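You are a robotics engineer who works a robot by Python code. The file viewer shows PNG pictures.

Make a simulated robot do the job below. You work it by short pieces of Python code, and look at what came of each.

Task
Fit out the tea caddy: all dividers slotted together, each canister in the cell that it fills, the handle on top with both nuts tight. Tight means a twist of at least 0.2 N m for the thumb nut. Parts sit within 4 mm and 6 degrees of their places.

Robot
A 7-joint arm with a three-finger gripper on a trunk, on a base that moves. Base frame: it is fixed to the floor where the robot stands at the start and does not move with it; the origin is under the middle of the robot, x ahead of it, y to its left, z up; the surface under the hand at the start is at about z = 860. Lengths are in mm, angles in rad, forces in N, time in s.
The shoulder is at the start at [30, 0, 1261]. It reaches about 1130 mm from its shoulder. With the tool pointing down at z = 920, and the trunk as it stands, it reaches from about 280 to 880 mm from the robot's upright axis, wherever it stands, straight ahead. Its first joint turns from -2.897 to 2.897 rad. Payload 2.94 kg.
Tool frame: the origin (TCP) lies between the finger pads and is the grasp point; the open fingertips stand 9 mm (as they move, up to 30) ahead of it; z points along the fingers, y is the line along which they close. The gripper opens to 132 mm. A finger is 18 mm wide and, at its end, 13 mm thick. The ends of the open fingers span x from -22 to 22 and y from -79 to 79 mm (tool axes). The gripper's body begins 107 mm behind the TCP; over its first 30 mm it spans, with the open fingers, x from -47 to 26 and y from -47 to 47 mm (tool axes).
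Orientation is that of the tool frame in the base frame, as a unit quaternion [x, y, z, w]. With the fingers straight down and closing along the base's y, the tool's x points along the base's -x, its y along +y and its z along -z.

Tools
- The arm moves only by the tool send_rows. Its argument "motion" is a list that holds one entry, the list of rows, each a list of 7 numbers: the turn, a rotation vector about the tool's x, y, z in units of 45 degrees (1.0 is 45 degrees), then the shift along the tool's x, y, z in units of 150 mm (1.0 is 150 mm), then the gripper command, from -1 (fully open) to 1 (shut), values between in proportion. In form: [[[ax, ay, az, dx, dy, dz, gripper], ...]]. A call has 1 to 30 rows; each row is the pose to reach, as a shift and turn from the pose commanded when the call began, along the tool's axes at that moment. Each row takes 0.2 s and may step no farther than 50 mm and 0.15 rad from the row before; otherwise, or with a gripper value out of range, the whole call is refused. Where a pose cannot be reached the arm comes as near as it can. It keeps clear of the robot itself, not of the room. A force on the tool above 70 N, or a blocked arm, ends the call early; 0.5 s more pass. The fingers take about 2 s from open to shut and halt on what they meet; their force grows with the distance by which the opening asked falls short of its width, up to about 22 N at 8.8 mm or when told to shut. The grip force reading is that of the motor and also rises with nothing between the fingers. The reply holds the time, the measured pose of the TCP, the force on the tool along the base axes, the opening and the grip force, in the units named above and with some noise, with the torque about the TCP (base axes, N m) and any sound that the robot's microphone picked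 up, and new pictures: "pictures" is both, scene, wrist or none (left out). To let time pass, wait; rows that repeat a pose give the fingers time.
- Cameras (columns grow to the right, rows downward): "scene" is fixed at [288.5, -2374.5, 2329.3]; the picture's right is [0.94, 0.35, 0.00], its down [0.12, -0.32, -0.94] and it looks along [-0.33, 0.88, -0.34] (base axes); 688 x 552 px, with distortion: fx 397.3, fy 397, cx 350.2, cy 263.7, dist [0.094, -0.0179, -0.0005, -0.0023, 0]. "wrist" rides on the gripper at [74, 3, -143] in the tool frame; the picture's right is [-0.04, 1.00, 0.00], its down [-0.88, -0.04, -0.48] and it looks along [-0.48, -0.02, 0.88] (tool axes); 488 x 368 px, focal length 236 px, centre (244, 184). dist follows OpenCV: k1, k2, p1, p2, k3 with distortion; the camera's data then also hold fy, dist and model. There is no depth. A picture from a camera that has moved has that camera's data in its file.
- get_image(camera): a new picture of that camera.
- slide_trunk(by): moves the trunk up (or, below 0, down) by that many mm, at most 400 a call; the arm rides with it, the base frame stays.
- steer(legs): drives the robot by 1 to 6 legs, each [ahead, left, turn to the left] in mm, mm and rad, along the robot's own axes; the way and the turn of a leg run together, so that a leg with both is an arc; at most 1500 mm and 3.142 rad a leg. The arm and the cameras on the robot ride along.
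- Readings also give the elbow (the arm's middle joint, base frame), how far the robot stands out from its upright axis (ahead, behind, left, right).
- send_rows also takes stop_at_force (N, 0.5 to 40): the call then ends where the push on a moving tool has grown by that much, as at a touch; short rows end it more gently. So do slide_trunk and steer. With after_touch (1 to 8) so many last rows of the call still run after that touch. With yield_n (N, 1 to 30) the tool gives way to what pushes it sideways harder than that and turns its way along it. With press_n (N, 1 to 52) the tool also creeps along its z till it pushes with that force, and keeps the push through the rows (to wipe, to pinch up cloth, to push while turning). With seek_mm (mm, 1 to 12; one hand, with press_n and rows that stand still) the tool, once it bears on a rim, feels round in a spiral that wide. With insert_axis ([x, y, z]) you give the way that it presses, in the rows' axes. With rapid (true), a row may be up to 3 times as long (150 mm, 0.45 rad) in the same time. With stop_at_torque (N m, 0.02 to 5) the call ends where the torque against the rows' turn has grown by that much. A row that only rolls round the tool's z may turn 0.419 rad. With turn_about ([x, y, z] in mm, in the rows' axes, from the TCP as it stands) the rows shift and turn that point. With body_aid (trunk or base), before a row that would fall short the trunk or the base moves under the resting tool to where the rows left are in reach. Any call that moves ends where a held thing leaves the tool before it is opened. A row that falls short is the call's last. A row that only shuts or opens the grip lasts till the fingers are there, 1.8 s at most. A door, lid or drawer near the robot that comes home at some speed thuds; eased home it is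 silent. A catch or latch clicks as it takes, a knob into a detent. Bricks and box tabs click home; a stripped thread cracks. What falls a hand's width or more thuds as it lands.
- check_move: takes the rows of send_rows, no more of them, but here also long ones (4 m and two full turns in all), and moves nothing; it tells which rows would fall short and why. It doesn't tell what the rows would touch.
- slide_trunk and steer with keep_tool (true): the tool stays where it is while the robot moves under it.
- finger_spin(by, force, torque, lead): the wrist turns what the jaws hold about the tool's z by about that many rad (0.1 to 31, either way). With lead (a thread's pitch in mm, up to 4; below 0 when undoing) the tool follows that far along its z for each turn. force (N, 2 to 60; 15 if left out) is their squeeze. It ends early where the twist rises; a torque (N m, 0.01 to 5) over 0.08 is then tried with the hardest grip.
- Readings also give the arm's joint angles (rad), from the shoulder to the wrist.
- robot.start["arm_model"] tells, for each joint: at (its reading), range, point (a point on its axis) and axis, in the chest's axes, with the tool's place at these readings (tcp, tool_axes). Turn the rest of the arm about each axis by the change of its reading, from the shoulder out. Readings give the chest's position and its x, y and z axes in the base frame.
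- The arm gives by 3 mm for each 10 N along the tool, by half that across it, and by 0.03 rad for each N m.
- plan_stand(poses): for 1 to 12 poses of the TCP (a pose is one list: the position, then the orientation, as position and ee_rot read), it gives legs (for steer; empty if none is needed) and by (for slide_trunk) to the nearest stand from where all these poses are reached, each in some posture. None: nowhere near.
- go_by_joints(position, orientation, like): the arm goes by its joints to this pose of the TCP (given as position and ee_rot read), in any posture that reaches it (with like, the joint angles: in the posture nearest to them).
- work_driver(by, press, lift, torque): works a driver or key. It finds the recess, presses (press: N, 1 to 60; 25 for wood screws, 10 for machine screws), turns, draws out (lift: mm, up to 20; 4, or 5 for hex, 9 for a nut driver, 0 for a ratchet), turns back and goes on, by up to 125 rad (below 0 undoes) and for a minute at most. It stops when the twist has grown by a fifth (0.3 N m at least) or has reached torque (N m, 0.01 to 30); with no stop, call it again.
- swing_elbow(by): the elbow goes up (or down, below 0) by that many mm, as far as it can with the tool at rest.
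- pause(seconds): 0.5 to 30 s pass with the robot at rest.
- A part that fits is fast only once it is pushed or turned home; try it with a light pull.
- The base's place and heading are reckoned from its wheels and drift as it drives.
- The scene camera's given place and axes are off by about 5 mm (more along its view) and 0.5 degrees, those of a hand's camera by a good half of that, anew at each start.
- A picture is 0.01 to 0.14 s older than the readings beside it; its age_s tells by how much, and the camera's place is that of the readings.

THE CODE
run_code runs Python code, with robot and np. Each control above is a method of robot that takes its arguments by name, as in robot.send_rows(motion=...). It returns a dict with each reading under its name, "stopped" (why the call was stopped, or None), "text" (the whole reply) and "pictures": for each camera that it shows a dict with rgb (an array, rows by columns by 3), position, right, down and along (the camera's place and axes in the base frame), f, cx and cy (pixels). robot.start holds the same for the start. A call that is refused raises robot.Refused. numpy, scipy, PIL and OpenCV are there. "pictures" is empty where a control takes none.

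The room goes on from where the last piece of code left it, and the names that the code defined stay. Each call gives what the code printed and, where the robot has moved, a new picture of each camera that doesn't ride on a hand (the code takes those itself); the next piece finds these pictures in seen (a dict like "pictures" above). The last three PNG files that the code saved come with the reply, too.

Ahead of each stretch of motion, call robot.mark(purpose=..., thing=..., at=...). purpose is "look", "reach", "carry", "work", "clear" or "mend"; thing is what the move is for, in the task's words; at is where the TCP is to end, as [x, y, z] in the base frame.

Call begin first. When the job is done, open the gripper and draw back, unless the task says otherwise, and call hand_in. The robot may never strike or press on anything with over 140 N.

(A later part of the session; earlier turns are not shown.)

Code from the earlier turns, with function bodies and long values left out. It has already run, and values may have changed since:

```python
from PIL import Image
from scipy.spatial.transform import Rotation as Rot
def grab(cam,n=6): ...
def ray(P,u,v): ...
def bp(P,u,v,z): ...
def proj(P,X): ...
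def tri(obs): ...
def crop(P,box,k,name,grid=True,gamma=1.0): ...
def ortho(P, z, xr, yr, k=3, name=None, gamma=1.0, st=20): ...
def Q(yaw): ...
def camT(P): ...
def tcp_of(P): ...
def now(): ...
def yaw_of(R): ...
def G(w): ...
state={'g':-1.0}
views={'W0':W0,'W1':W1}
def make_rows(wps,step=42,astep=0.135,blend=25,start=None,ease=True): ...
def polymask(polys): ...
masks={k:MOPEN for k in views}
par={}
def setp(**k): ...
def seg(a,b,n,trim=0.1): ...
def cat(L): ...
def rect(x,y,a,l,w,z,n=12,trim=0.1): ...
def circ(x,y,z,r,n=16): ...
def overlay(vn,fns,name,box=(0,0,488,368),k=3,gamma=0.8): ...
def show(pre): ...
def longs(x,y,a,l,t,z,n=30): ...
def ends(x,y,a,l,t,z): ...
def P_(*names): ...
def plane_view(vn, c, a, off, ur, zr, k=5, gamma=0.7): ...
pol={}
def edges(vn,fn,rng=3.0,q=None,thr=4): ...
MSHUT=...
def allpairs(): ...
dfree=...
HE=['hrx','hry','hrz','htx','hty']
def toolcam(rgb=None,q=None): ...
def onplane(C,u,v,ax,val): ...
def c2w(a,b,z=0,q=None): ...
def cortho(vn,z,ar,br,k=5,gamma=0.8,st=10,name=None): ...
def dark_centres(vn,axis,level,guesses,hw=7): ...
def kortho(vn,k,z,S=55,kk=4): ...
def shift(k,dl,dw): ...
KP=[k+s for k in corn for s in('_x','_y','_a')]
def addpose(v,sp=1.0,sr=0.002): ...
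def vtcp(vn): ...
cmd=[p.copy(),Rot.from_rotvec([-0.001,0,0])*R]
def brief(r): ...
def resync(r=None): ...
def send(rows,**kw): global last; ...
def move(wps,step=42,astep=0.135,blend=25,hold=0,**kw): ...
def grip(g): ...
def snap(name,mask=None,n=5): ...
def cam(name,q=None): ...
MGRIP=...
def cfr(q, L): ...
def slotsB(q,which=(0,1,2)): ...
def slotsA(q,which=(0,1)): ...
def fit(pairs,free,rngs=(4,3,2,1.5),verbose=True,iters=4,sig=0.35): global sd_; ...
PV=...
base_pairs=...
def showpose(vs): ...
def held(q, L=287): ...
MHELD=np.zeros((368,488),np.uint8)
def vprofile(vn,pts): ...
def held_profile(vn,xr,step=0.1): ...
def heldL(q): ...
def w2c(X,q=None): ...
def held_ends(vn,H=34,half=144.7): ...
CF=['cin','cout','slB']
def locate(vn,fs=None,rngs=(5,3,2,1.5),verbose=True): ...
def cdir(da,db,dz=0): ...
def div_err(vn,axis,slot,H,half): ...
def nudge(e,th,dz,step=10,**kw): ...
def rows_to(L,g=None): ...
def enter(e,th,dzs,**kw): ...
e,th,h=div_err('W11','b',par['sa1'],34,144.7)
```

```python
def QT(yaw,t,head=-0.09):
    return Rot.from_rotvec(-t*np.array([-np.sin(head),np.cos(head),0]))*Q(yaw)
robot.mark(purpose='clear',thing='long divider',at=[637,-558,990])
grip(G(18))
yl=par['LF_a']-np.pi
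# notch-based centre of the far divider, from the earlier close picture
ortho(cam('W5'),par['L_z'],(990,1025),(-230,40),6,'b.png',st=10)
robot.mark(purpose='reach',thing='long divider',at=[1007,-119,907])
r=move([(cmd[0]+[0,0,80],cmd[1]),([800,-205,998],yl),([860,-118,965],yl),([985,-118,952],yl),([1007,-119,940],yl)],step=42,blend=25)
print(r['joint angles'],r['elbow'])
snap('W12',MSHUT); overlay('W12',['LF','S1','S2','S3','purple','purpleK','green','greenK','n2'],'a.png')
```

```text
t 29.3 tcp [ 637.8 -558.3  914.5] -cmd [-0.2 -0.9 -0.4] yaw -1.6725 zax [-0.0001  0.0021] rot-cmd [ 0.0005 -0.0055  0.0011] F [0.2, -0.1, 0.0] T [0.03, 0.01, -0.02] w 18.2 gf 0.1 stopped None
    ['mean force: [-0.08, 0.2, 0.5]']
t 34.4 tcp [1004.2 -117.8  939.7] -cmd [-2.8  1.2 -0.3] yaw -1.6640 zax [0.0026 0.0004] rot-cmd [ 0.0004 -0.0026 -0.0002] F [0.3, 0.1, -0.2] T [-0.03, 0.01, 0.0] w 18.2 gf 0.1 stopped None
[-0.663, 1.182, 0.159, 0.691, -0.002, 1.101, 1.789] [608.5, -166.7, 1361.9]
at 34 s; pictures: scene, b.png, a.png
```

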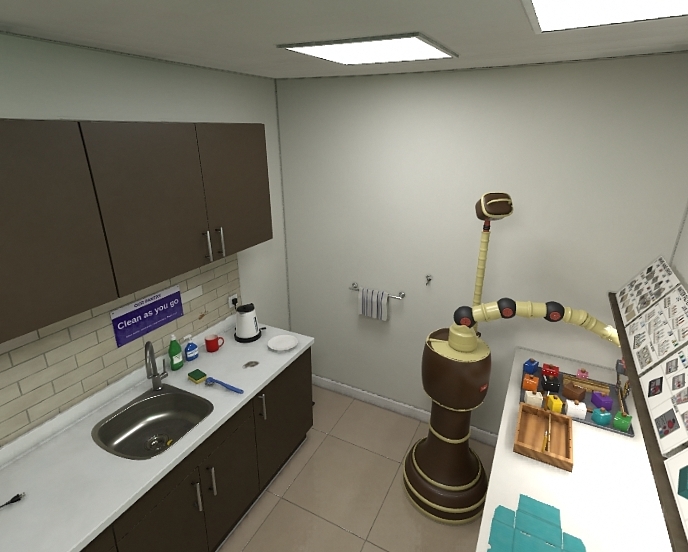

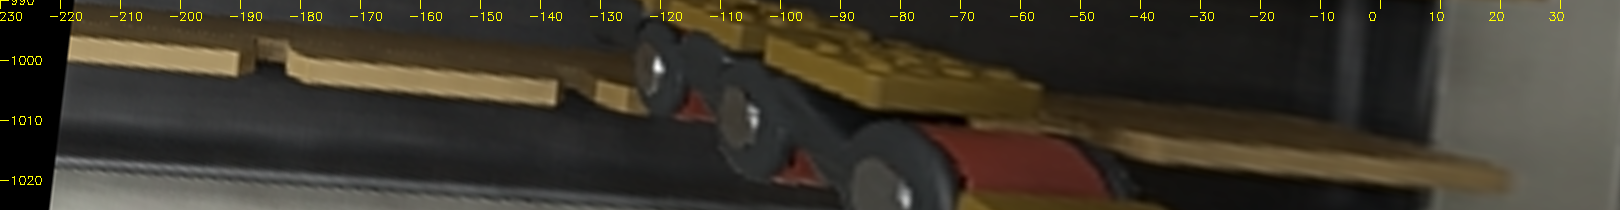

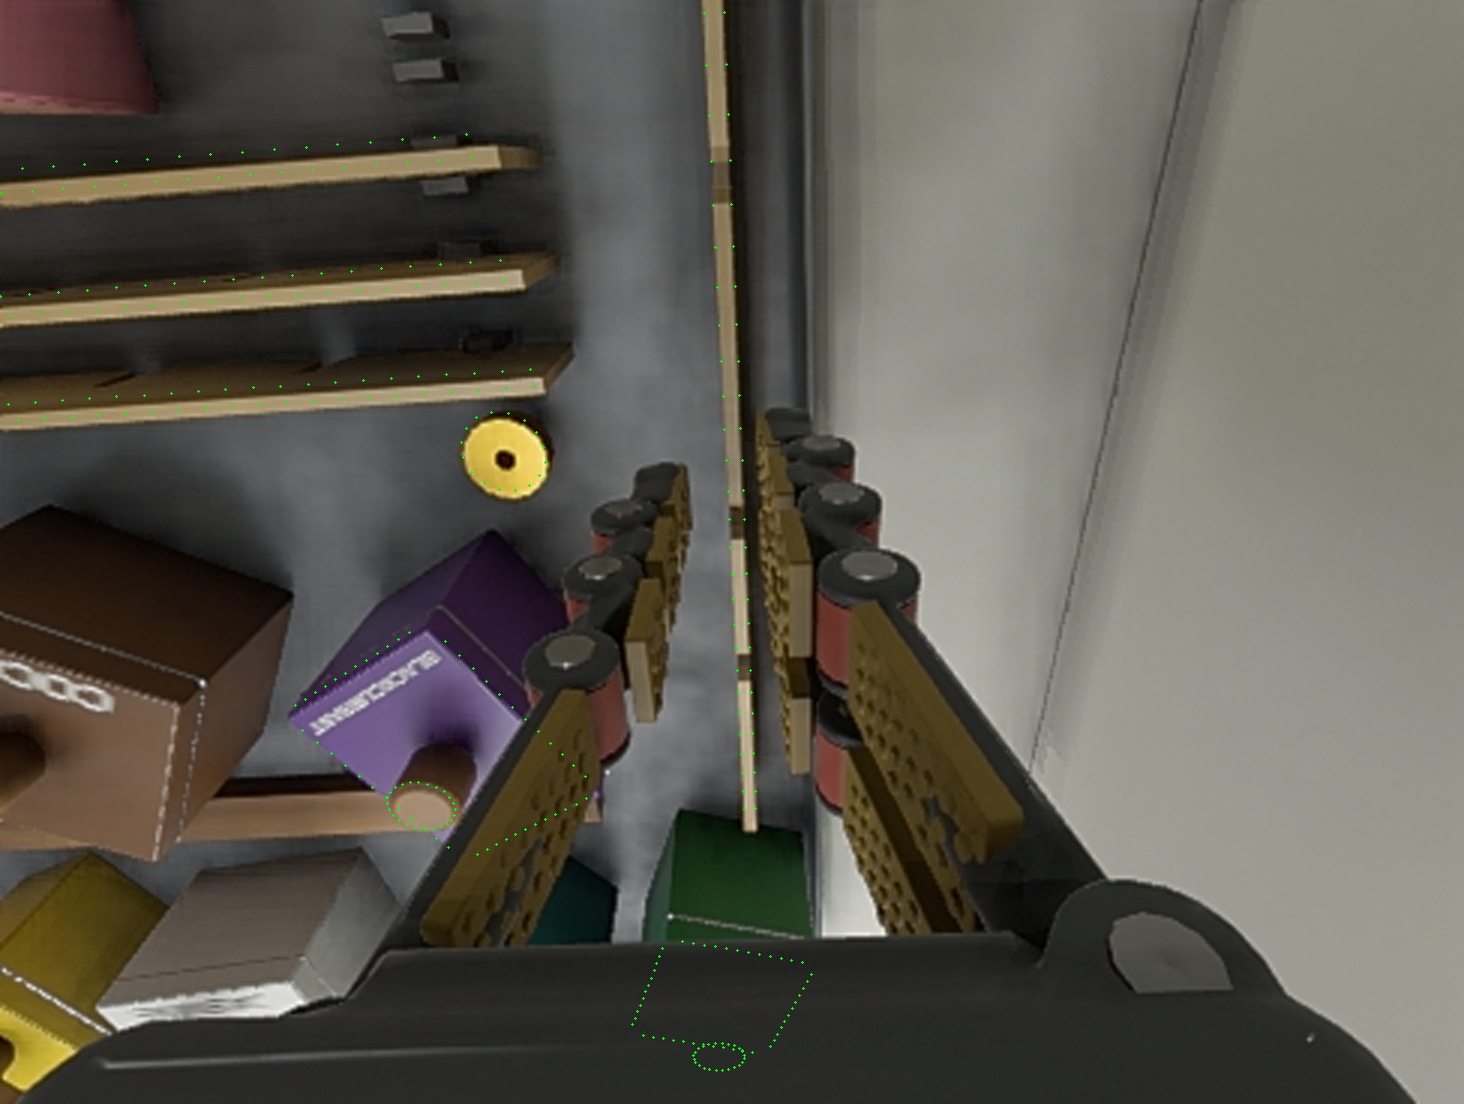

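```python
addpose('W12',3,0.001)
f12=['LF','S1','S2','S3','n2','n2h','purple','brown']
fit([('W12',f) for f in f12],addpose('W12',3,0.001),rngs=(7,5,3,2))
for v in('W8','W9','W10','W11','W12'): PV+=addpose(v,1.0,0.001)
base_pairs+=[('W12',f) for f in f12]+[(v,f) for v in('W8','W11') for f in CF]
base_free=HE+P_('o_','kh','rknob','zlid','c_','n','h_','gap','sa','sb','sw')+KP+dfree+PV
R=fit(base_pairs,base_free,rngs=(2,1.5,1.2))
show(['h','o_','kh','rk','z','c_','n','L','S','d_','gap','s']); showpose(views); print({k:round(float(sd_[k]),4) for k in HE})
overlay('W12',['LF','S1','S2','S3','S1e','S2e','S3e','purple','purpleK','brown','green','greenK','n2'],'a.png')
p,Rt=vtcp('W12'); print(p,cmd[0])
A=Rt.inv().apply(np.array([[par['LF_x']+s*140*np.cos(par['LF_a']),par['LF_y']+s*140*np.sin(par['LF_a']),par['L_z']] for s in(-1,1)])-p); print(A)
setp(g_y=A[:,1].mean(),g_a=(A[0,1]-A[1,1])/(A[0,0]-A[1,0]),g_z=A[:,2].mean(),gp_a=(A[0,2]-A[1,2])/(A[0,0]-A[1,0]))
print(held_profile('W12',(60,95)),held_profile('W12',(-160,0)))
TC=toolcam(); print(onplane(TC,252,135.5,0,22),onplane(TC,228.3,153.3,0,9))
```

```text
n 193 median abs res px 0.158 frac>0.7 0.04
n 3794 median abs res px 0.125 frac>0.7 0.04
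{'hrx': -0.0011, 'hry': 0.0008, 'hrz': 0.0029, 'htx': 0.6366, 'hty': 2.1274, 'htz': 0, 'o_x': -0.8613, 'o_y': -4.2, 'o_a': 0.0076, 'zlid': 925.4, 'zknob': 942.1, 'rknob': 9.1, 'c_x': 614.2, 'c_y': -557.1, 'c_a': -0.1006, 'c_il': 209.4, 'c_iw': 280.5, 'c_ol': 232.9, 'c_ow': 324.3, 'c_z': 911.7, 'n1_x': 634.9, 'n1_y': -194.2, 'n2_x': 936.7, 'n2_y': -111.9, 'n_z': 877.4, 'n_r': 12.7, 'n_h': 3.1651, 'h_x': 764.3, 'h_y': -249.6, 'h_a': -0.0739, 'h_l': 332.1, 'h_w': 23.7, 'h_z': 875.7, 'h_d': 306.4, 'h_r': 3.7575, 'kh': 19.9, 'LN_x': 976.8, 'LN_y': -114.3, 'LN_a': 1.4912, 'LF_x': 1007.0, 'LF_y': -119.8, 'LF_a': 1.4764, 'L_l': 287.0, 'L_z': 898.3, 'd_t': 4.2, 'S_z': 908.6, 'S_l': 219.0, 'S1_x': 861.0, 'S1_y': -76.4, 'S1_a': -0.073, 'S2_x': 861.0, 'S2_y': -51.4, 'S2_a': -0.0727, 'S3_x': 861.0, 'S3_y': -26.3, 'S3_a': -0.0727, 'gap': -0.5129, 'sa0': -35.6, 'sa1': 23.5, 'sb0': -65.2, 'sb1': -12.2, 'sb2': 76.9, 'sw': 5.3, 'sd': 5.0}
W0 [-0.  -0.   0.7] [-0.0005 -0.0013  0.0001]
W1 [-0.6  0.4 -0.5] [ 0.001  -0.0003  0.0007]
W2 [ 0.2 -0.4  1.2] [-0.0002  0.0002 -0.0002]
W3 [ 0.2  1.3 -0.6] [-0.0009 -0.0002 -0.    ]
W4 [-1.4  0.2 -0.6] [-0.0012 -0.0003 -0.0003]
W5 [ 0.5 -0.6  0.9] [-0.0003 -0.0006 -0.    ]
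W6 [ 0.6 -0.5  1. ] [-0.0002 -0.0005  0.0004]
W7 [ 0.5 -1.7 -1.6] [-0.0007 -0.0004 -0.0005]
W8 [-0.1  0.2 -0.3] [-0.0003  0.0001  0.0011]
W9 [ 0. -0. -0.] [-0. -0.  0.]
W10 [ 0.  0. -0.] [-0.  0.  0.]
W11 [-0.1  0.5 -1.1] [-0.0005 -0.0009 -0.0008]
W12 [0.2 0.7 1. ] [ 0.0001  0.0002 -0.0005]
{'hrx': 0.0005, 'hry': 0.0005, 'hrz': 0.0015, 'htx': 0.3705, 'hty': 0.3677}
[1004.0363007  -117.57094212  940.70019241] [1007. -119.  940.]
[[-141.97435499    2.92142829   42.29435101]
 [ 138.02551259    3.11694311   42.48390018]]
[(66.9, 4), (68.2, -48), (71.2, 14), (76.7, 26), (79.8, 28)] [(-144.8, 58), (-73.5, -61), (-67.3, -9), (-65.0, -4), (-62.5, 77), (-21.0, -73), (-16.1, -10), (-15.0, 5), (-11.5, -5), (-10.3, 56)]
[22.          9.77660505 30.98494131] [ 9.         -9.09655414 29.84361139]
at 34 s; pictures: a.png
```

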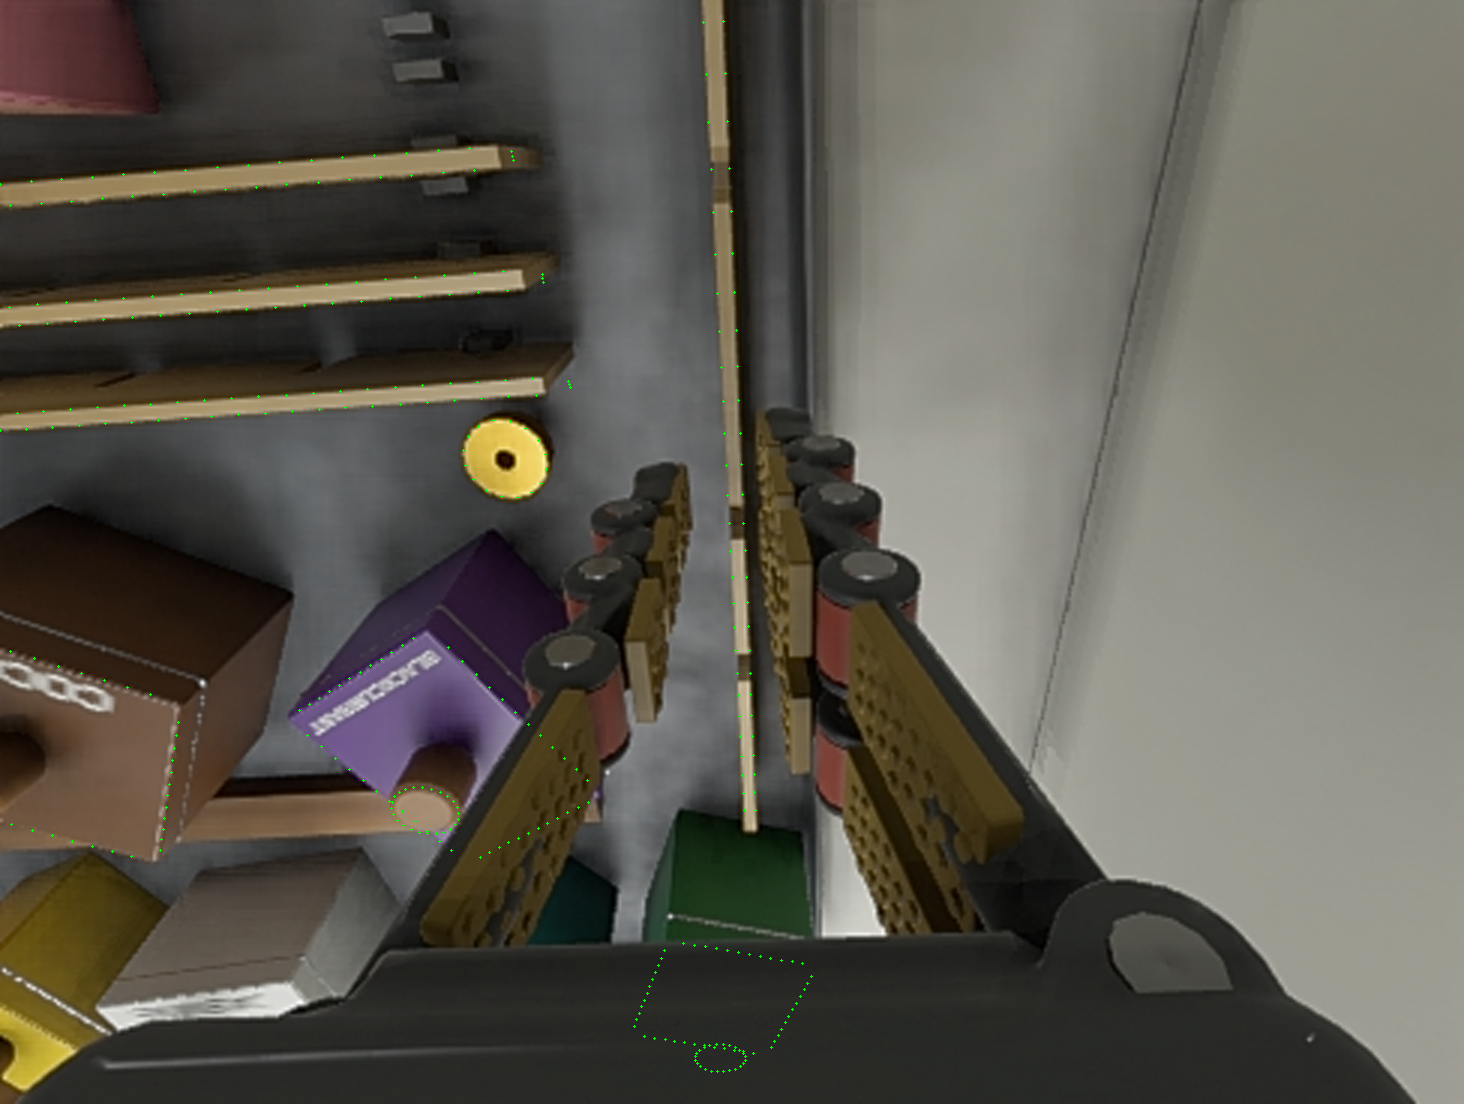

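```python
d=Rt.apply([-3.0,2.7,0]); d[2]=0
r=move([(cmd[0]+d+[0,0,-10],cmd[1]),(cmd[0]+d+[0,0,-33],cmd[1])],step=15,blend=6)
r=grip(1)
snap('W13',MGRIP); overlay('W13',[],'a.png')
```

```text
t 35.7 tcp [1007.4 -121.7  908. ] -cmd [-2.   0.5  1. ] yaw -1.6641 zax [ 0.0001 -0.0038] rot-cmd [-0.0038 -0.0001 -0.0003] F [0.6, -0.1, 0.4] T [-0.02, 0.02, 0.01] w 18.2 gf 0.0 stopped None
t 37.8 tcp [1007.7 -121.6  909.2] -cmd [-1.7  0.6  2.2] yaw -1.6635 zax [ 0.0077 -0.0007] rot-cmd [-0.0007 -0.0077  0.0003] F [0.5, -0.3, 0.7] T [-0.01, -0.01, 0.01] w 3.7 gf 20.2 stopped None
    ['mean force: [0.04, 0.12, 0.18]']
at 38 s; pictures: scene, a.png
```

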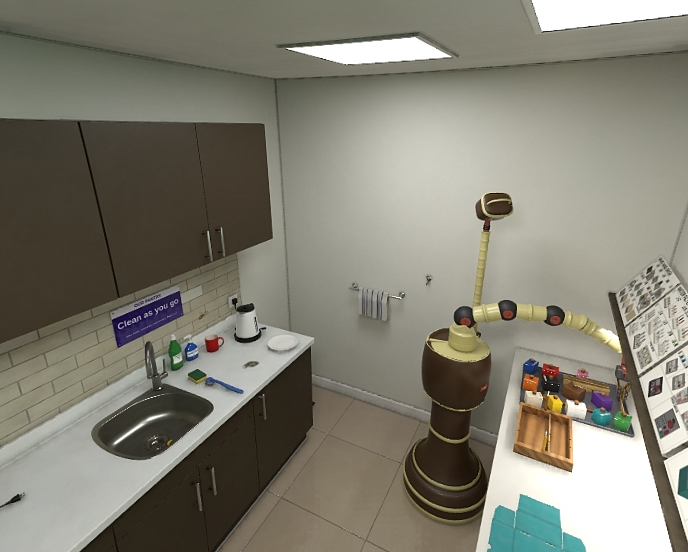

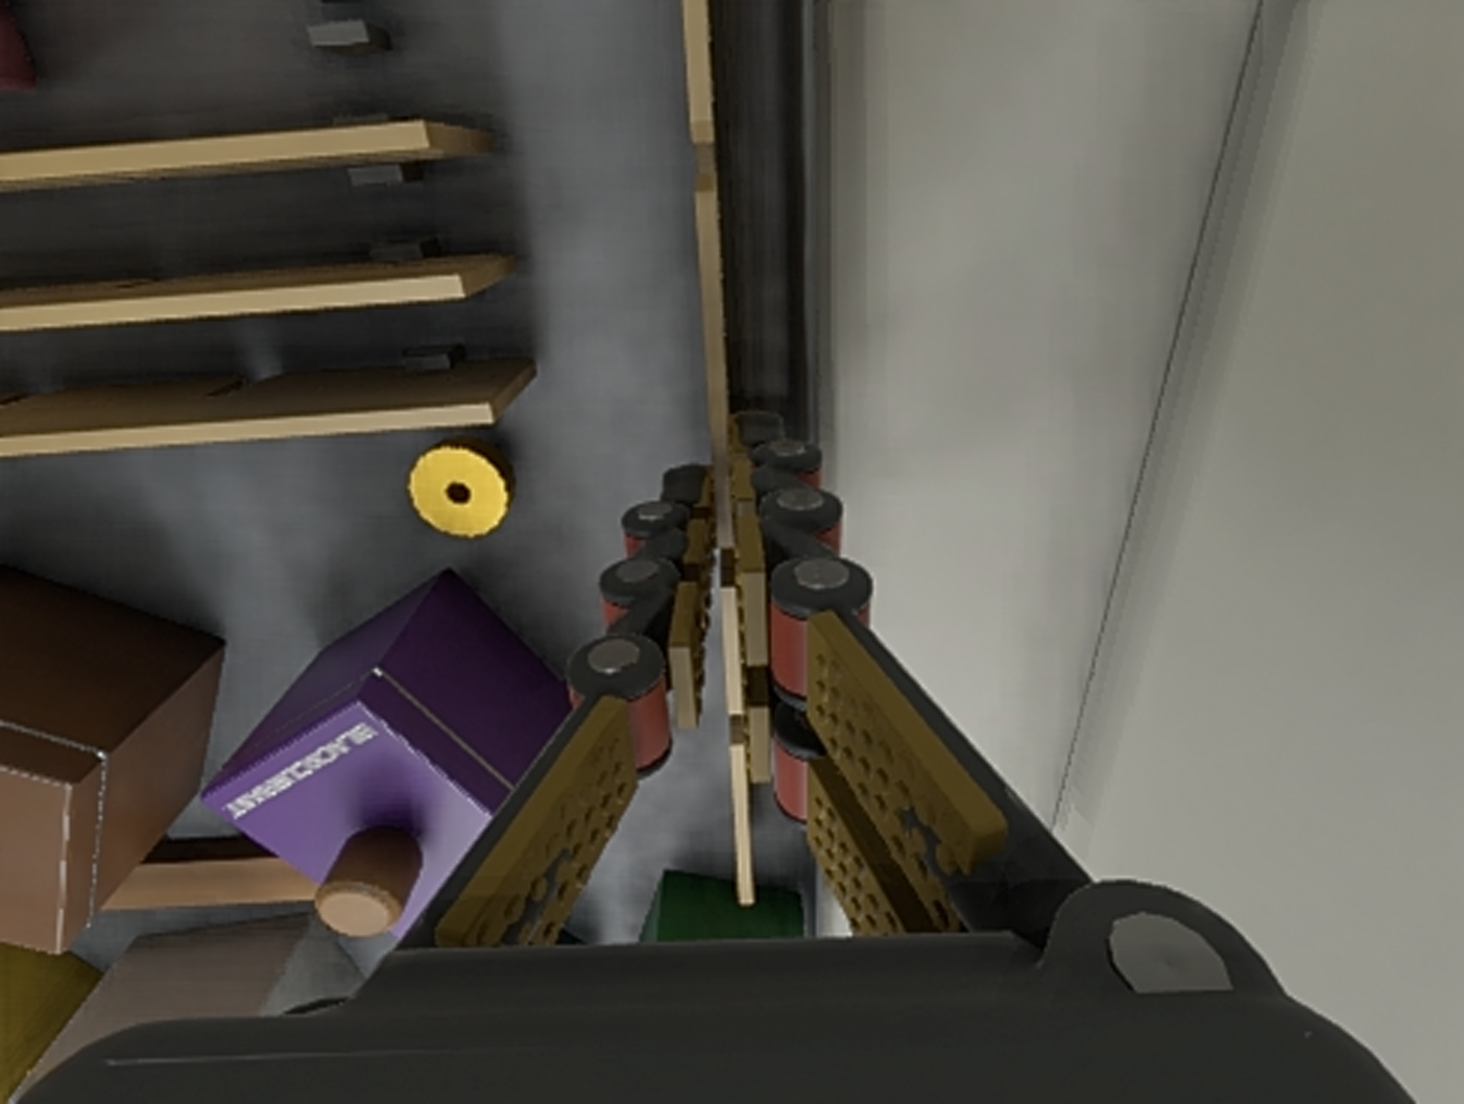

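```python
fit([('W13',f) for f in['S1','S2','S3','n2','n2h','purple','purpleK']],addpose('W13',1.5,0.001),rngs=(5,3,2))
p,Rt=vtcp('W13')
A=Rt.inv().apply(np.array([[par['LF_x']+s*140*np.cos(par['LF_a']),par['LF_y']+s*140*np.sin(par['LF_a']),par['L_z']] for s in(-1,1)])-p); print(A)
setp(g_y=0.4,g_a=-0.003,g_z=A[:,2].mean(),gp_a=(A[0,2]-A[1,2])/(A[0,0]-A[1,0]))
masks['T:W13']=MHELD
for f in('held','heldL'): fit([('T:W13',f)],['g_y','g_a'],rngs=(2,1.5)); show(['g_','gp'])
print(held_profile('W13',(60,95)),held_profile('W13',(-160,0)))
ya=par['c_a']-np.pi/2
T=c2w(par['sa0'],0,par['c_z']+34+par['g_z']+9)
robot.mark(purpose='carry',thing='long divider',at=c2w(par['sa0'],0,916).round(0).tolist())
p0=cmd[0].copy()
r=move([(p0+[0,0,45],cmd[1]),([980,-120,988],QT(yl,0.36)),([880,-150,1008],QT(yl,0.36)),([740,-310,1092],QT(ya,0.05)),([T[0]+15,T[1]+25,1092],ya),([T[0],T[1],1040],ya),(T,ya)],step=42,astep=0.13,blend=25)
snap('W14',MGRIP); locate('W14',rngs=(7,5,3,2,1.5)); overlay('W14',CF,'a.png')
print(held_profile('W14',(60,95)),held_profile('W14',(-160,0)))
```

```text
n 110 median abs res px 0.203 frac>0.7 0.02
[[-1.38949510e+02  1.73773971e-02  1.01962119e+01]
 [ 1.41050144e+02  3.98667161e-01  1.04161358e+01]]
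n 61 median abs res px 0.174 frac>0.7 0.0
{'g_x': -1.3, 'g_y': 0.578, 'g_a': -0.0007, 'g_t': 4.2, 'g_z': 10.3, 'gp_a': 0.0008, 'g_L': 287.0}
n 30 median abs res px 0.185 frac>0.7 0.0
{'g_x': -1.3, 'g_y': 0.5925, 'g_a': -0.001, 'g_t': 4.2, 'g_z': 10.3, 'gp_a': 0.0008, 'g_L': 287.0}
[(71.5, -28), (74.6, 8), (79.8, 28), (83.2, 19)] [(-141.6, 52), (-139.9, -6), (-73.0, 5), (-70.6, -55), (-67.1, -5), (-63.7, -9), (-61.7, -5), (-59.4, 92), (-58.0, -10), (-19.2, 4), (-18.0, -81), (-12.8, -4), (-11.8, 6), (-6.7, 41), (-4.5, -4), (-1.7, -4), (-0.7, -5)]
t 43.4 tcp [ 580.9 -555.3  965.3] -cmd [ 2.1 -1.7  0.3] yaw -1.6691 zax [ 0.0057 -0.0032] rot-cmd [-0.0033 -0.0057  0.0023] F [-0.4, -0.5, -0.3] T [0.0, 0.01, 0.0] w 3.7 gf 19.9 stopped None
n 140 median abs res px 0.095 frac>0.7 0.0
W14 [ 0.6  1.2 -0.5] [ 0.0002  0.0004 -0.0004]
[(71.5, -64), (74.6, 30), (76.5, 6), (79.1, -5), (80.0, 39), (82.9, 25)] [(-159.2, -11), (-141.6, -13), (-70.7, -42), (-63.7, -42), (-59.4, 80), (-58.0, -8), (-30.8, -4), (-27.2, -4), (-21.6, -4), (-18.0, -80), (-16.1, 4), (-12.7, -11), (-6.9, 17)]
at 43 s; pictures: scene, a.png
```

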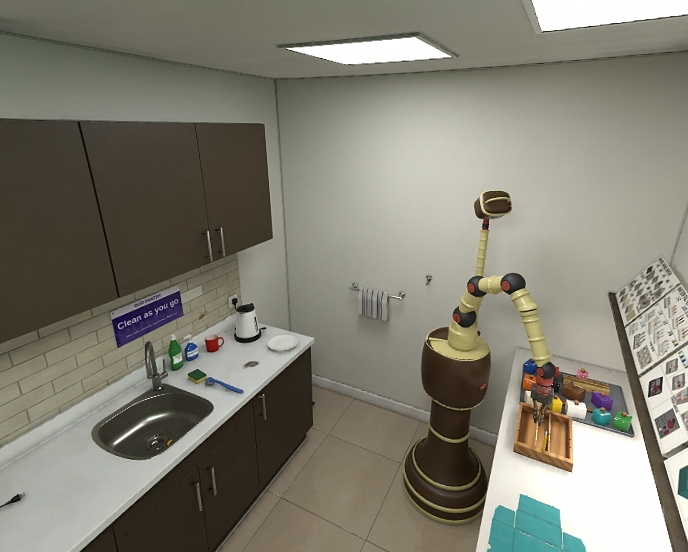

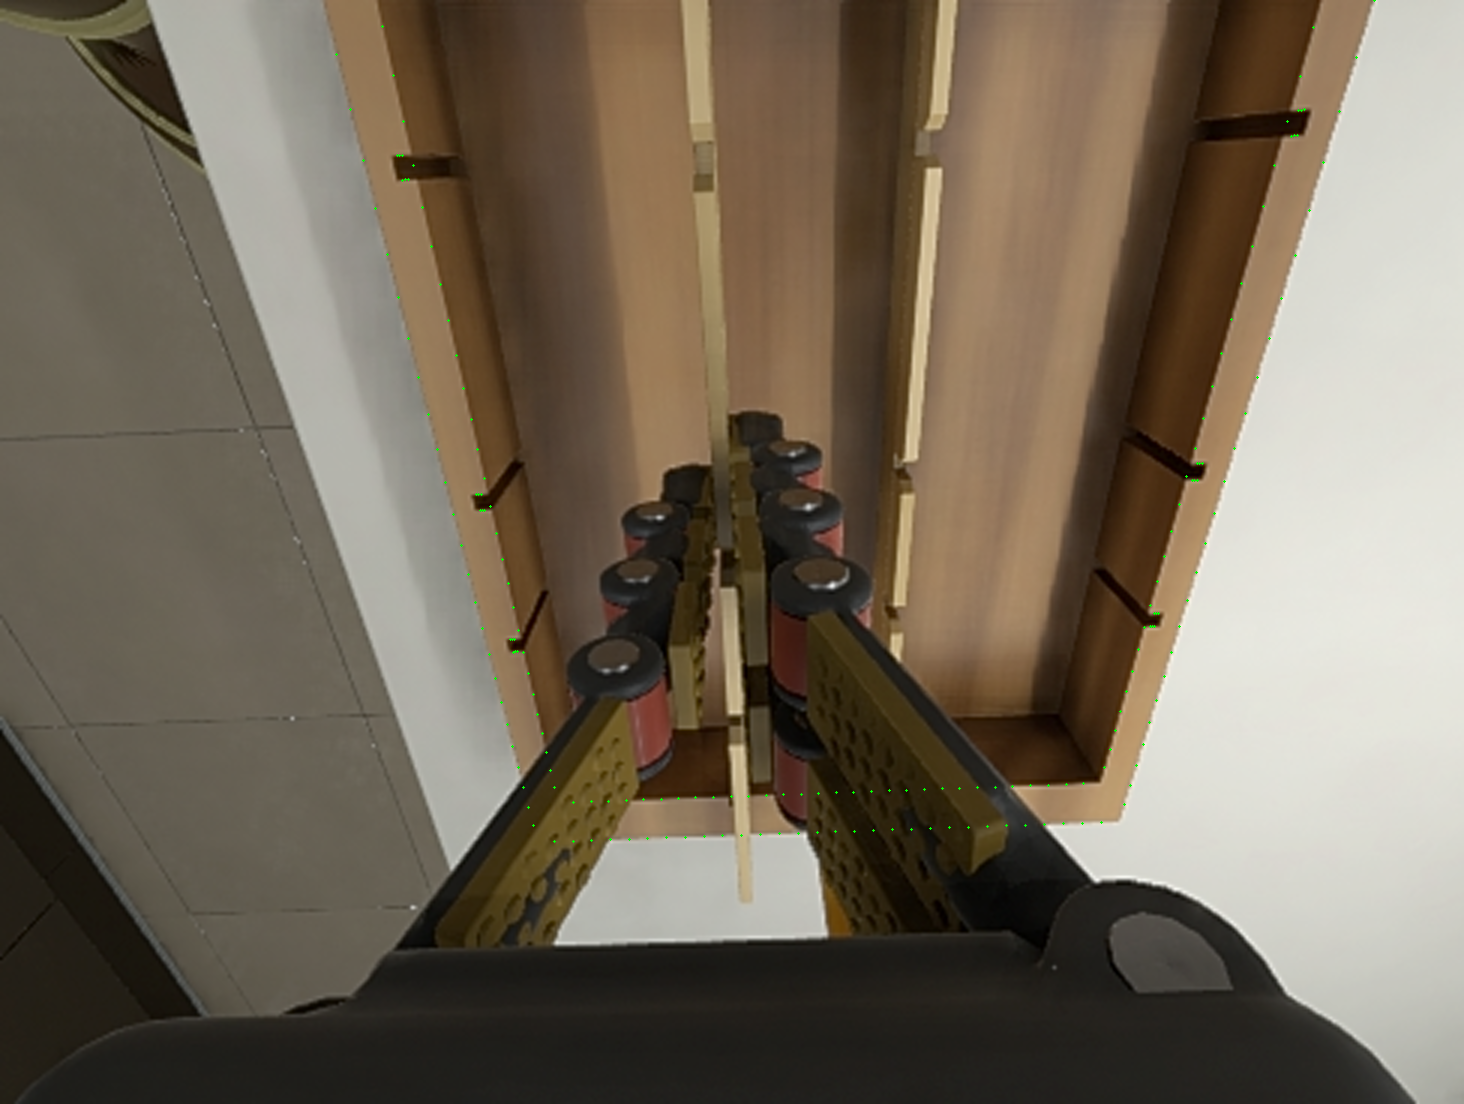

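```python
setp(g_x=0.2,g_y=0.58,g_a=-0.001)
e,th,h=div_err('W14','b',par['sa0'],34,144.7)
r=enter(e,th+0.001,[(h.min()-2.5)*f for f in(0.6,1,1)])
snap('W15',MGRIP); locate('W15'); e,th,h=div_err('W15','b',par['sa0'],34,144.7)
crop(views['W15'],(200,220,290,320),9,'c.png')
```

```text
ends [[-33.19, 142.83, 8.04], [-32.36, -146.57, 8.99]] need da,db [-2.83  1.87] dyaw -0.0029
t 44.3 tcp [ 576.4 -551.2  958.8] -cmd [ 0.2  0.2 -0.7] yaw -1.6714 zax [ 0.0052 -0.0015] rot-cmd [-0.0015 -0.0052  0.0018] F [0.2, 0.4, 0.4] T [0.02, -0.01, -0.01] w 3.7 gf 19.9 stopped None
n 143 median abs res px 0.106 frac>0.7 0.01
W15 [ 0.2 -1.  -1. ] [-0.0009  0.0001  0.0018]
ends [[-37.65, 145.31, 1.72], [-36.86, -144.09, 2.52]] need da,db [ 1.65 -0.61] dyaw -0.0027
at 44 s; pictures: scene, c.png
```

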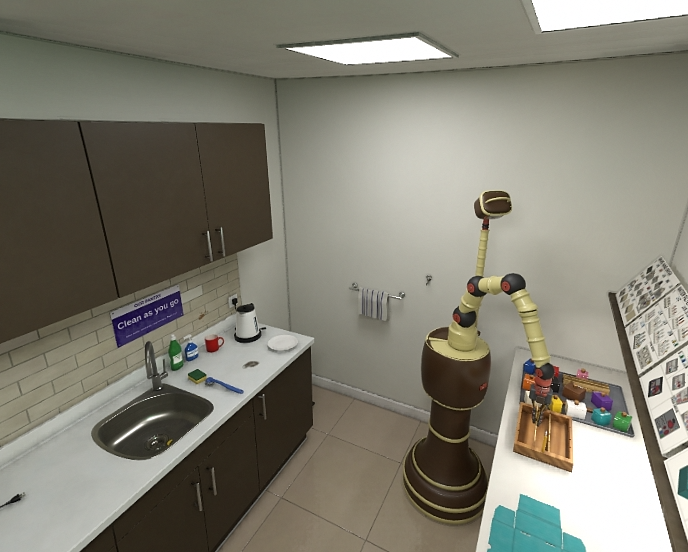

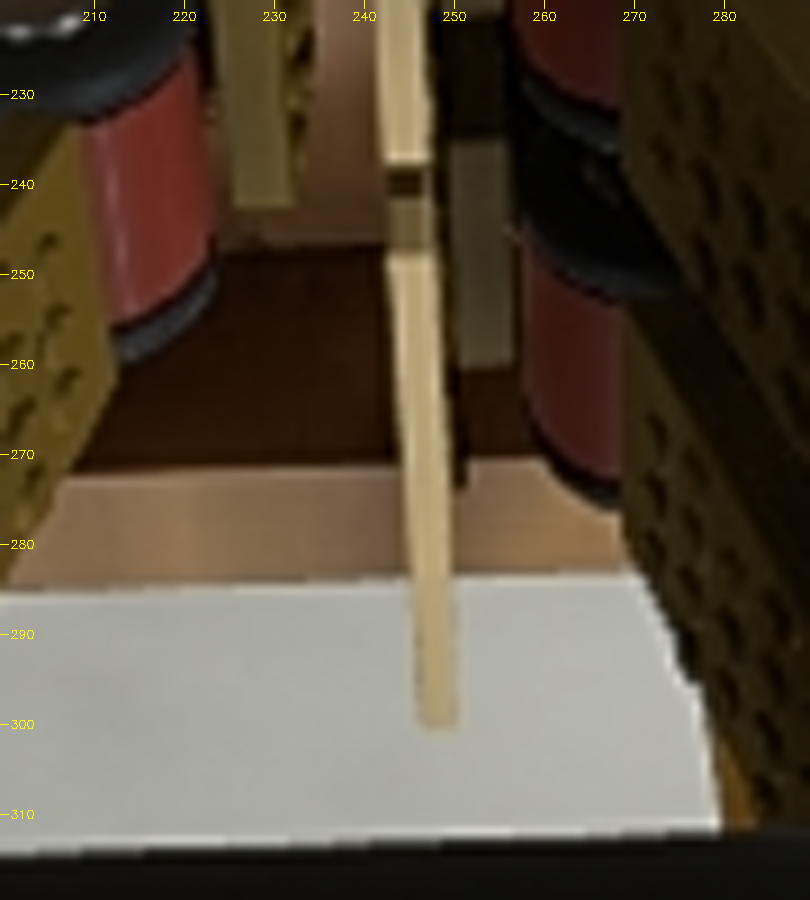

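```python
r=enter(e,th+0.0008,[0,0.3,1,2,3,4,5,6.5,8],stop_at_force=2)
snap('W16',MGRIP); locate('W16'); e,th,h=div_err('W16','b',par['sa0'],34,144.7)
print(held_profile('W16',(60,95)),held_profile('W16',(-160,-50)))
crop(views['W16'],(200,220,290,320),9,'c.png')
```

```text
t 46.1 tcp [ 576.4 -552.9  957.2] -cmd [-1.3 -0.7  5.7] yaw -1.6698 zax [ 0.0066 -0.0016] rot-cmd [-0.0016 -0.0066  0.0054] F [0.1, 0.5, 0.2] T [0.08, -0.02, 0.03] w 3.7 gf 20.4 stopped stopped in row 7: the force on the tool changed by as much as was asked; the commanded pose now lies on the row's line, as far along as the tool got
    ["stopped in row 7: the force on the tool changed by as much as was asked; the commanded pose now lies on the row's line, as far along as the tool got"]
n 143 median abs res px 0.109 frac>0.7 0.01
W16 [ 1.1  0.2 -1.2] [-0.0004  0.0007  0.0001]
ends [[-37.42, 144.45, -0.65], [-36.66, -144.95, -0.01]] need da,db [1.44 0.25] dyaw -0.0026
[(71.5, -60), (74.6, 29), (76.5, 5), (79.0, -5), (80.0, 38), (82.9, 26)] [(-159.2, -11), (-141.6, -12), (-70.6, -38), (-63.7, -42), (-59.4, 83), (-58.0, -9)]
at 46 s; pictures: scene, c.png
```

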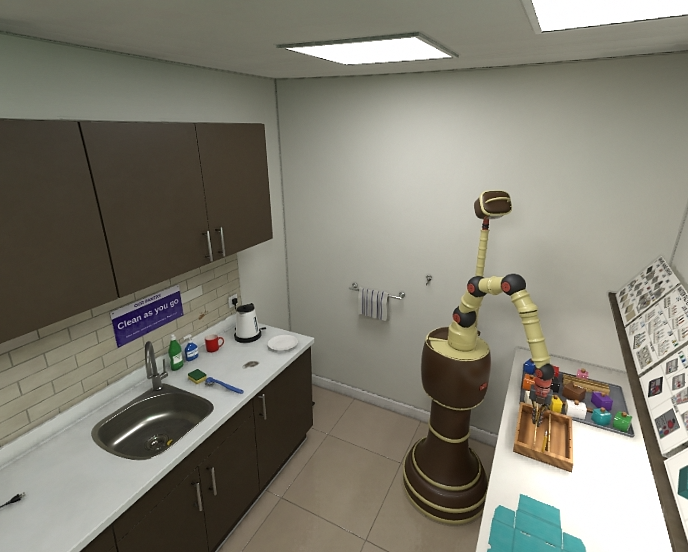

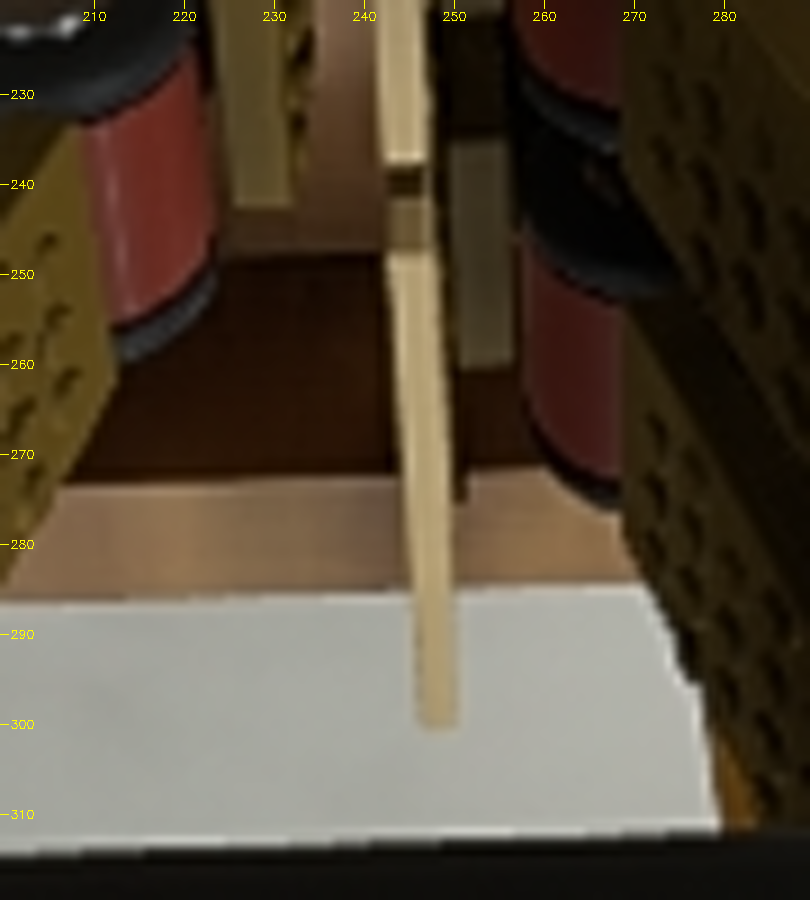

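```python
R0=cmd[1]
r=send(rows_to([(cmd[0]+cdir(d,0,0),R0) for d in(0.3,0.6,0.9,0.9,0.9)]),press_n=2)
snap('W17',MGRIP); locate('W17'); e,th,h=div_err('W17','b',par['sa0'],34,144.7)
print(held_profile('W17',(60,95)),held_profile('W17',(-160,-50)))
crop(views['W17'],(200,220,290,320),9,'c.png')
```

```text
t 47.5 tcp [ 578.  -552.9  956.5] -cmd [ 0.8  0.1 -0.7] yaw -1.6701 zax [ 0.0054 -0.0022] rot-cmd [-0.0005  0.0012 -0.0003] F [-0.5, -0.7, -0.4] T [0.05, 0.0, -0.01] w 3.7 gf 20.1 stopped None
    ['mean force: [-0.36, 0.13, 0.65]']
n 142 median abs res px 0.108 frac>0.7 0.0
W17 [ 0.5 -0.1 -1.7] [ 0.0005 -0.0004 -0.0003]
ends [[-35.98, 143.82, -0.77], [-35.4, -145.58, -0.23]] need da,db [0.09 0.88] dyaw -0.0020
[(71.4, -65), (74.6, 31), (76.5, 5), (78.9, -4), (80.0, 39), (82.9, 26)] [(-159.2, -10), (-141.6, -16), (-70.6, -42), (-63.7, -42), (-59.4, 82), (-58.0, -9)]
at 48 s; pictures: scene, c.png
```

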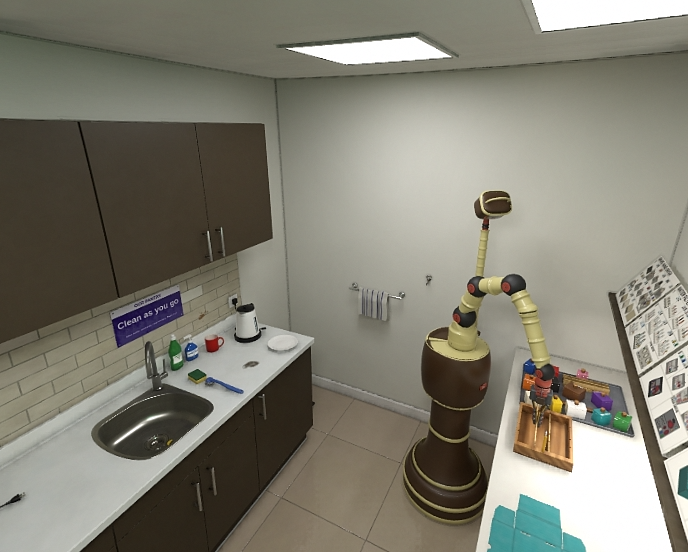

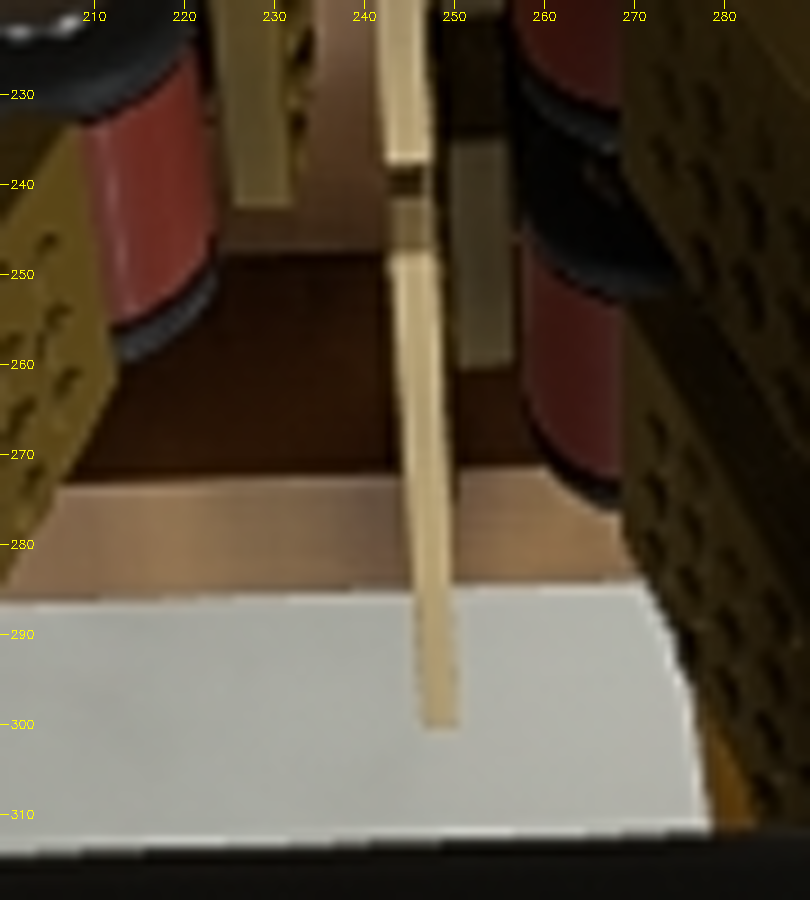

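```python
r=enter([0.35,0.8],-0.001,[0,0.5,1,2,3,4,5.5,7,9],stop_at_force=2.5)
snap('W18',MGRIP); locate('W18'); e,th,h=div_err('W18','b',par['sa0'],34,144.7)
print(held_profile('W18',(60,95)),held_profile('W18',(-160,-50)))
crop(views['W18'],(200,220,290,320),9,'c.png')
```

```text
t 49.9 tcp [ 578.6 -552.3  946.5] -cmd [ 0.2 -0.1 -1. ] yaw -1.6725 zax [ 0.006  -0.0009] rot-cmd [ 0.0012 -0.0007 -0.0014] F [-0.1, 0.0, -1.1] T [-0.02, -0.03, -0.02] w 3.7 gf 20.1 stopped None
n 145 median abs res px 0.118 frac>0.7 0.01
W18 [0.3 0.  0.1] [-0.0007  0.0007  0.0012]
ends [[-35.85, 145.18, -9.96], [-35.52, -144.22, -9.42]] need da,db [ 0.08 -0.48] dyaw -0.0011
[(71.4, -66), (74.6, 27), (76.5, 5), (80.0, 35), (82.9, 26)] [(-159.2, -11), (-141.5, -9), (-70.6, -51), (-63.7, -32), (-59.4, 106), (-58.0, -13)]
at 50 s; pictures: scene, c.png
```

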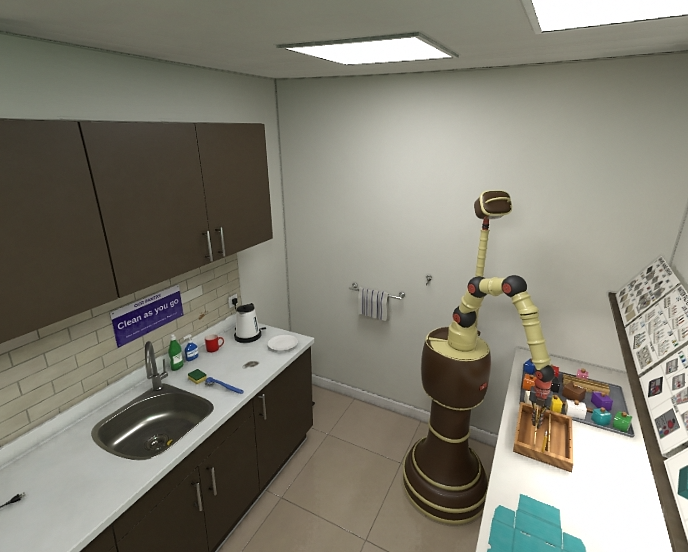

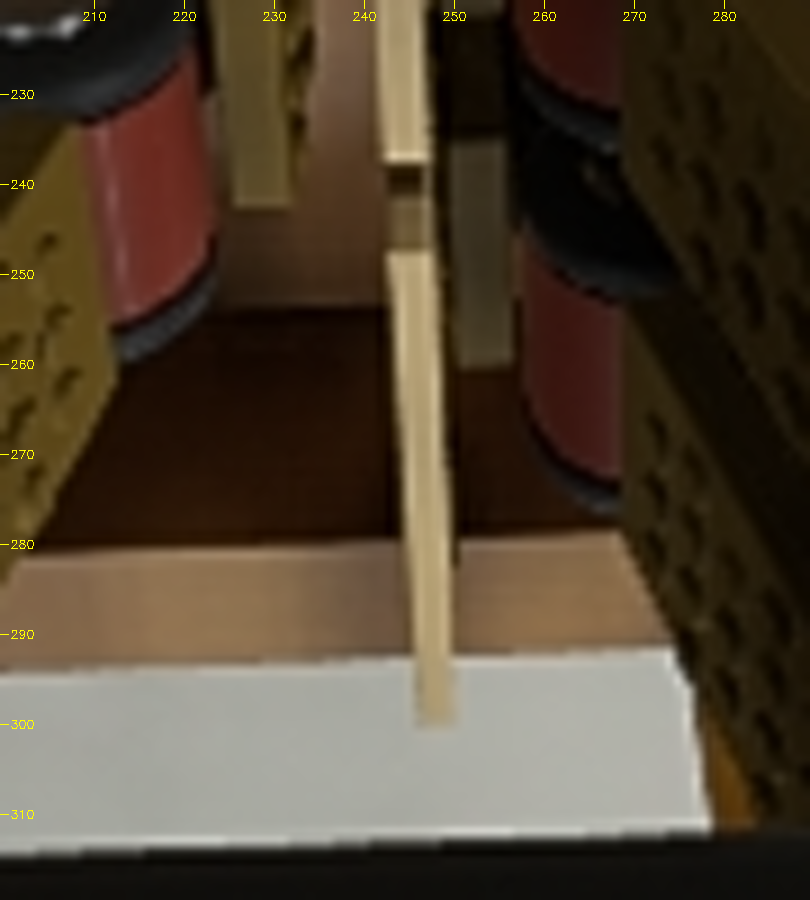

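```python
r=enter([0,-0.2],0,[3,7,11,15,19,23,26,28,29.5,30.5],stop_at_force=4)
snap('W19',MGRIP); locate('W19'); e,th,h=div_err('W19','b',par['sa0'],34,144.7)
overlay('W19',CF,'a.png')
for k in('S1','S2','S3'): pol[k+'e']=1
setp(S_l=217,S1_x=856,S2_x=858,S3_x=860)
R=fit([(v,k+'e') for v in('W3','W4','W12','W13','W0') for k in('S1','S2','S3')],['S1_x','S2_x','S3_x','S_l'],rngs=(5,3,2)); show(['S']); print({k:v.round(1) for k,v in R.items()})
Image.fromarray(np.vstack([plane_view(v,(par[k+'_x'],par[k+'_y']),par[k+'_a'],-2,(-125,125),(857,912),5) for k in('S1','S2','S3') for v in('W3','W4')])).save('b.png')
```

```text
t 52.1 tcp [ 578.  -553.3  915.7] -cmd [-0.4 -0.9 -1.3] yaw -1.6711 zax [ 0.0034 -0.0029] rot-cmd [-0.0008  0.002   0.0001] F [0.0, 1.0, 0.5] T [-0.09, 0.02, -0.04] w 3.7 gf 19.8 stopped None
n 113 median abs res px 0.09 frac>0.7 0.01
W19 [ 0.6 -0.1 -0.7] [-0.0004 -0.0003 -0.0011]
ends [[-35.76, 143.95, -40.97], [-35.68, -145.45, -39.9]] need da,db [0.12 0.75] dyaw -0.0003
n 45 median abs res px 0.145 frac>0.7 0.2
{'S_z': 908.6, 'S_l': 218.0, 'S1_x': 855.0, 'S1_y': -76.4, 'S1_a': -0.073, 'S2_x': 856.9, 'S2_y': -51.4, 'S2_a': -0.0727, 'S3_x': 858.6, 'S3_y': -26.3, 'S3_a': -0.0727}
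{('W3', 'S1e'): array([ 0. , -0.1, -0.2]), ('W3', 'S2e'): array([-0.1, -0. ,  0. ]), ('W3', 'S3e'): array([ 0. , -0. , -0.1]), ('W12', 'S1e'): array([-0.1,  0.1,  0.1]), ('W12', 'S2e'): array([-0.1,  0.2,  0.2]), ('W12', 'S3e'): array([-0.1,  0.2,  0.1]), ('W13', 'S1e'): array([ 0.1, -0. , -0.2]), ('W13', 'S2e'): array([-0. ,  0.1, -0. ]), ('W13', 'S3e'): array([-0.1,  0.1, -0.1]), ('W0', 'S1e'): array([-0.2, -0.2, -0.2, -1.5, -1.5, -1.5]), ('W0', 'S2e'): array([ 0.2,  0.2,  0.2, -1.4, -1.3, -1.3]), ('W0', 'S3e'): array([-0. , -0. , -0. , -1.3, -1.3, -1.3])}
at 52 s; pictures: scene, a.png, b.png
```

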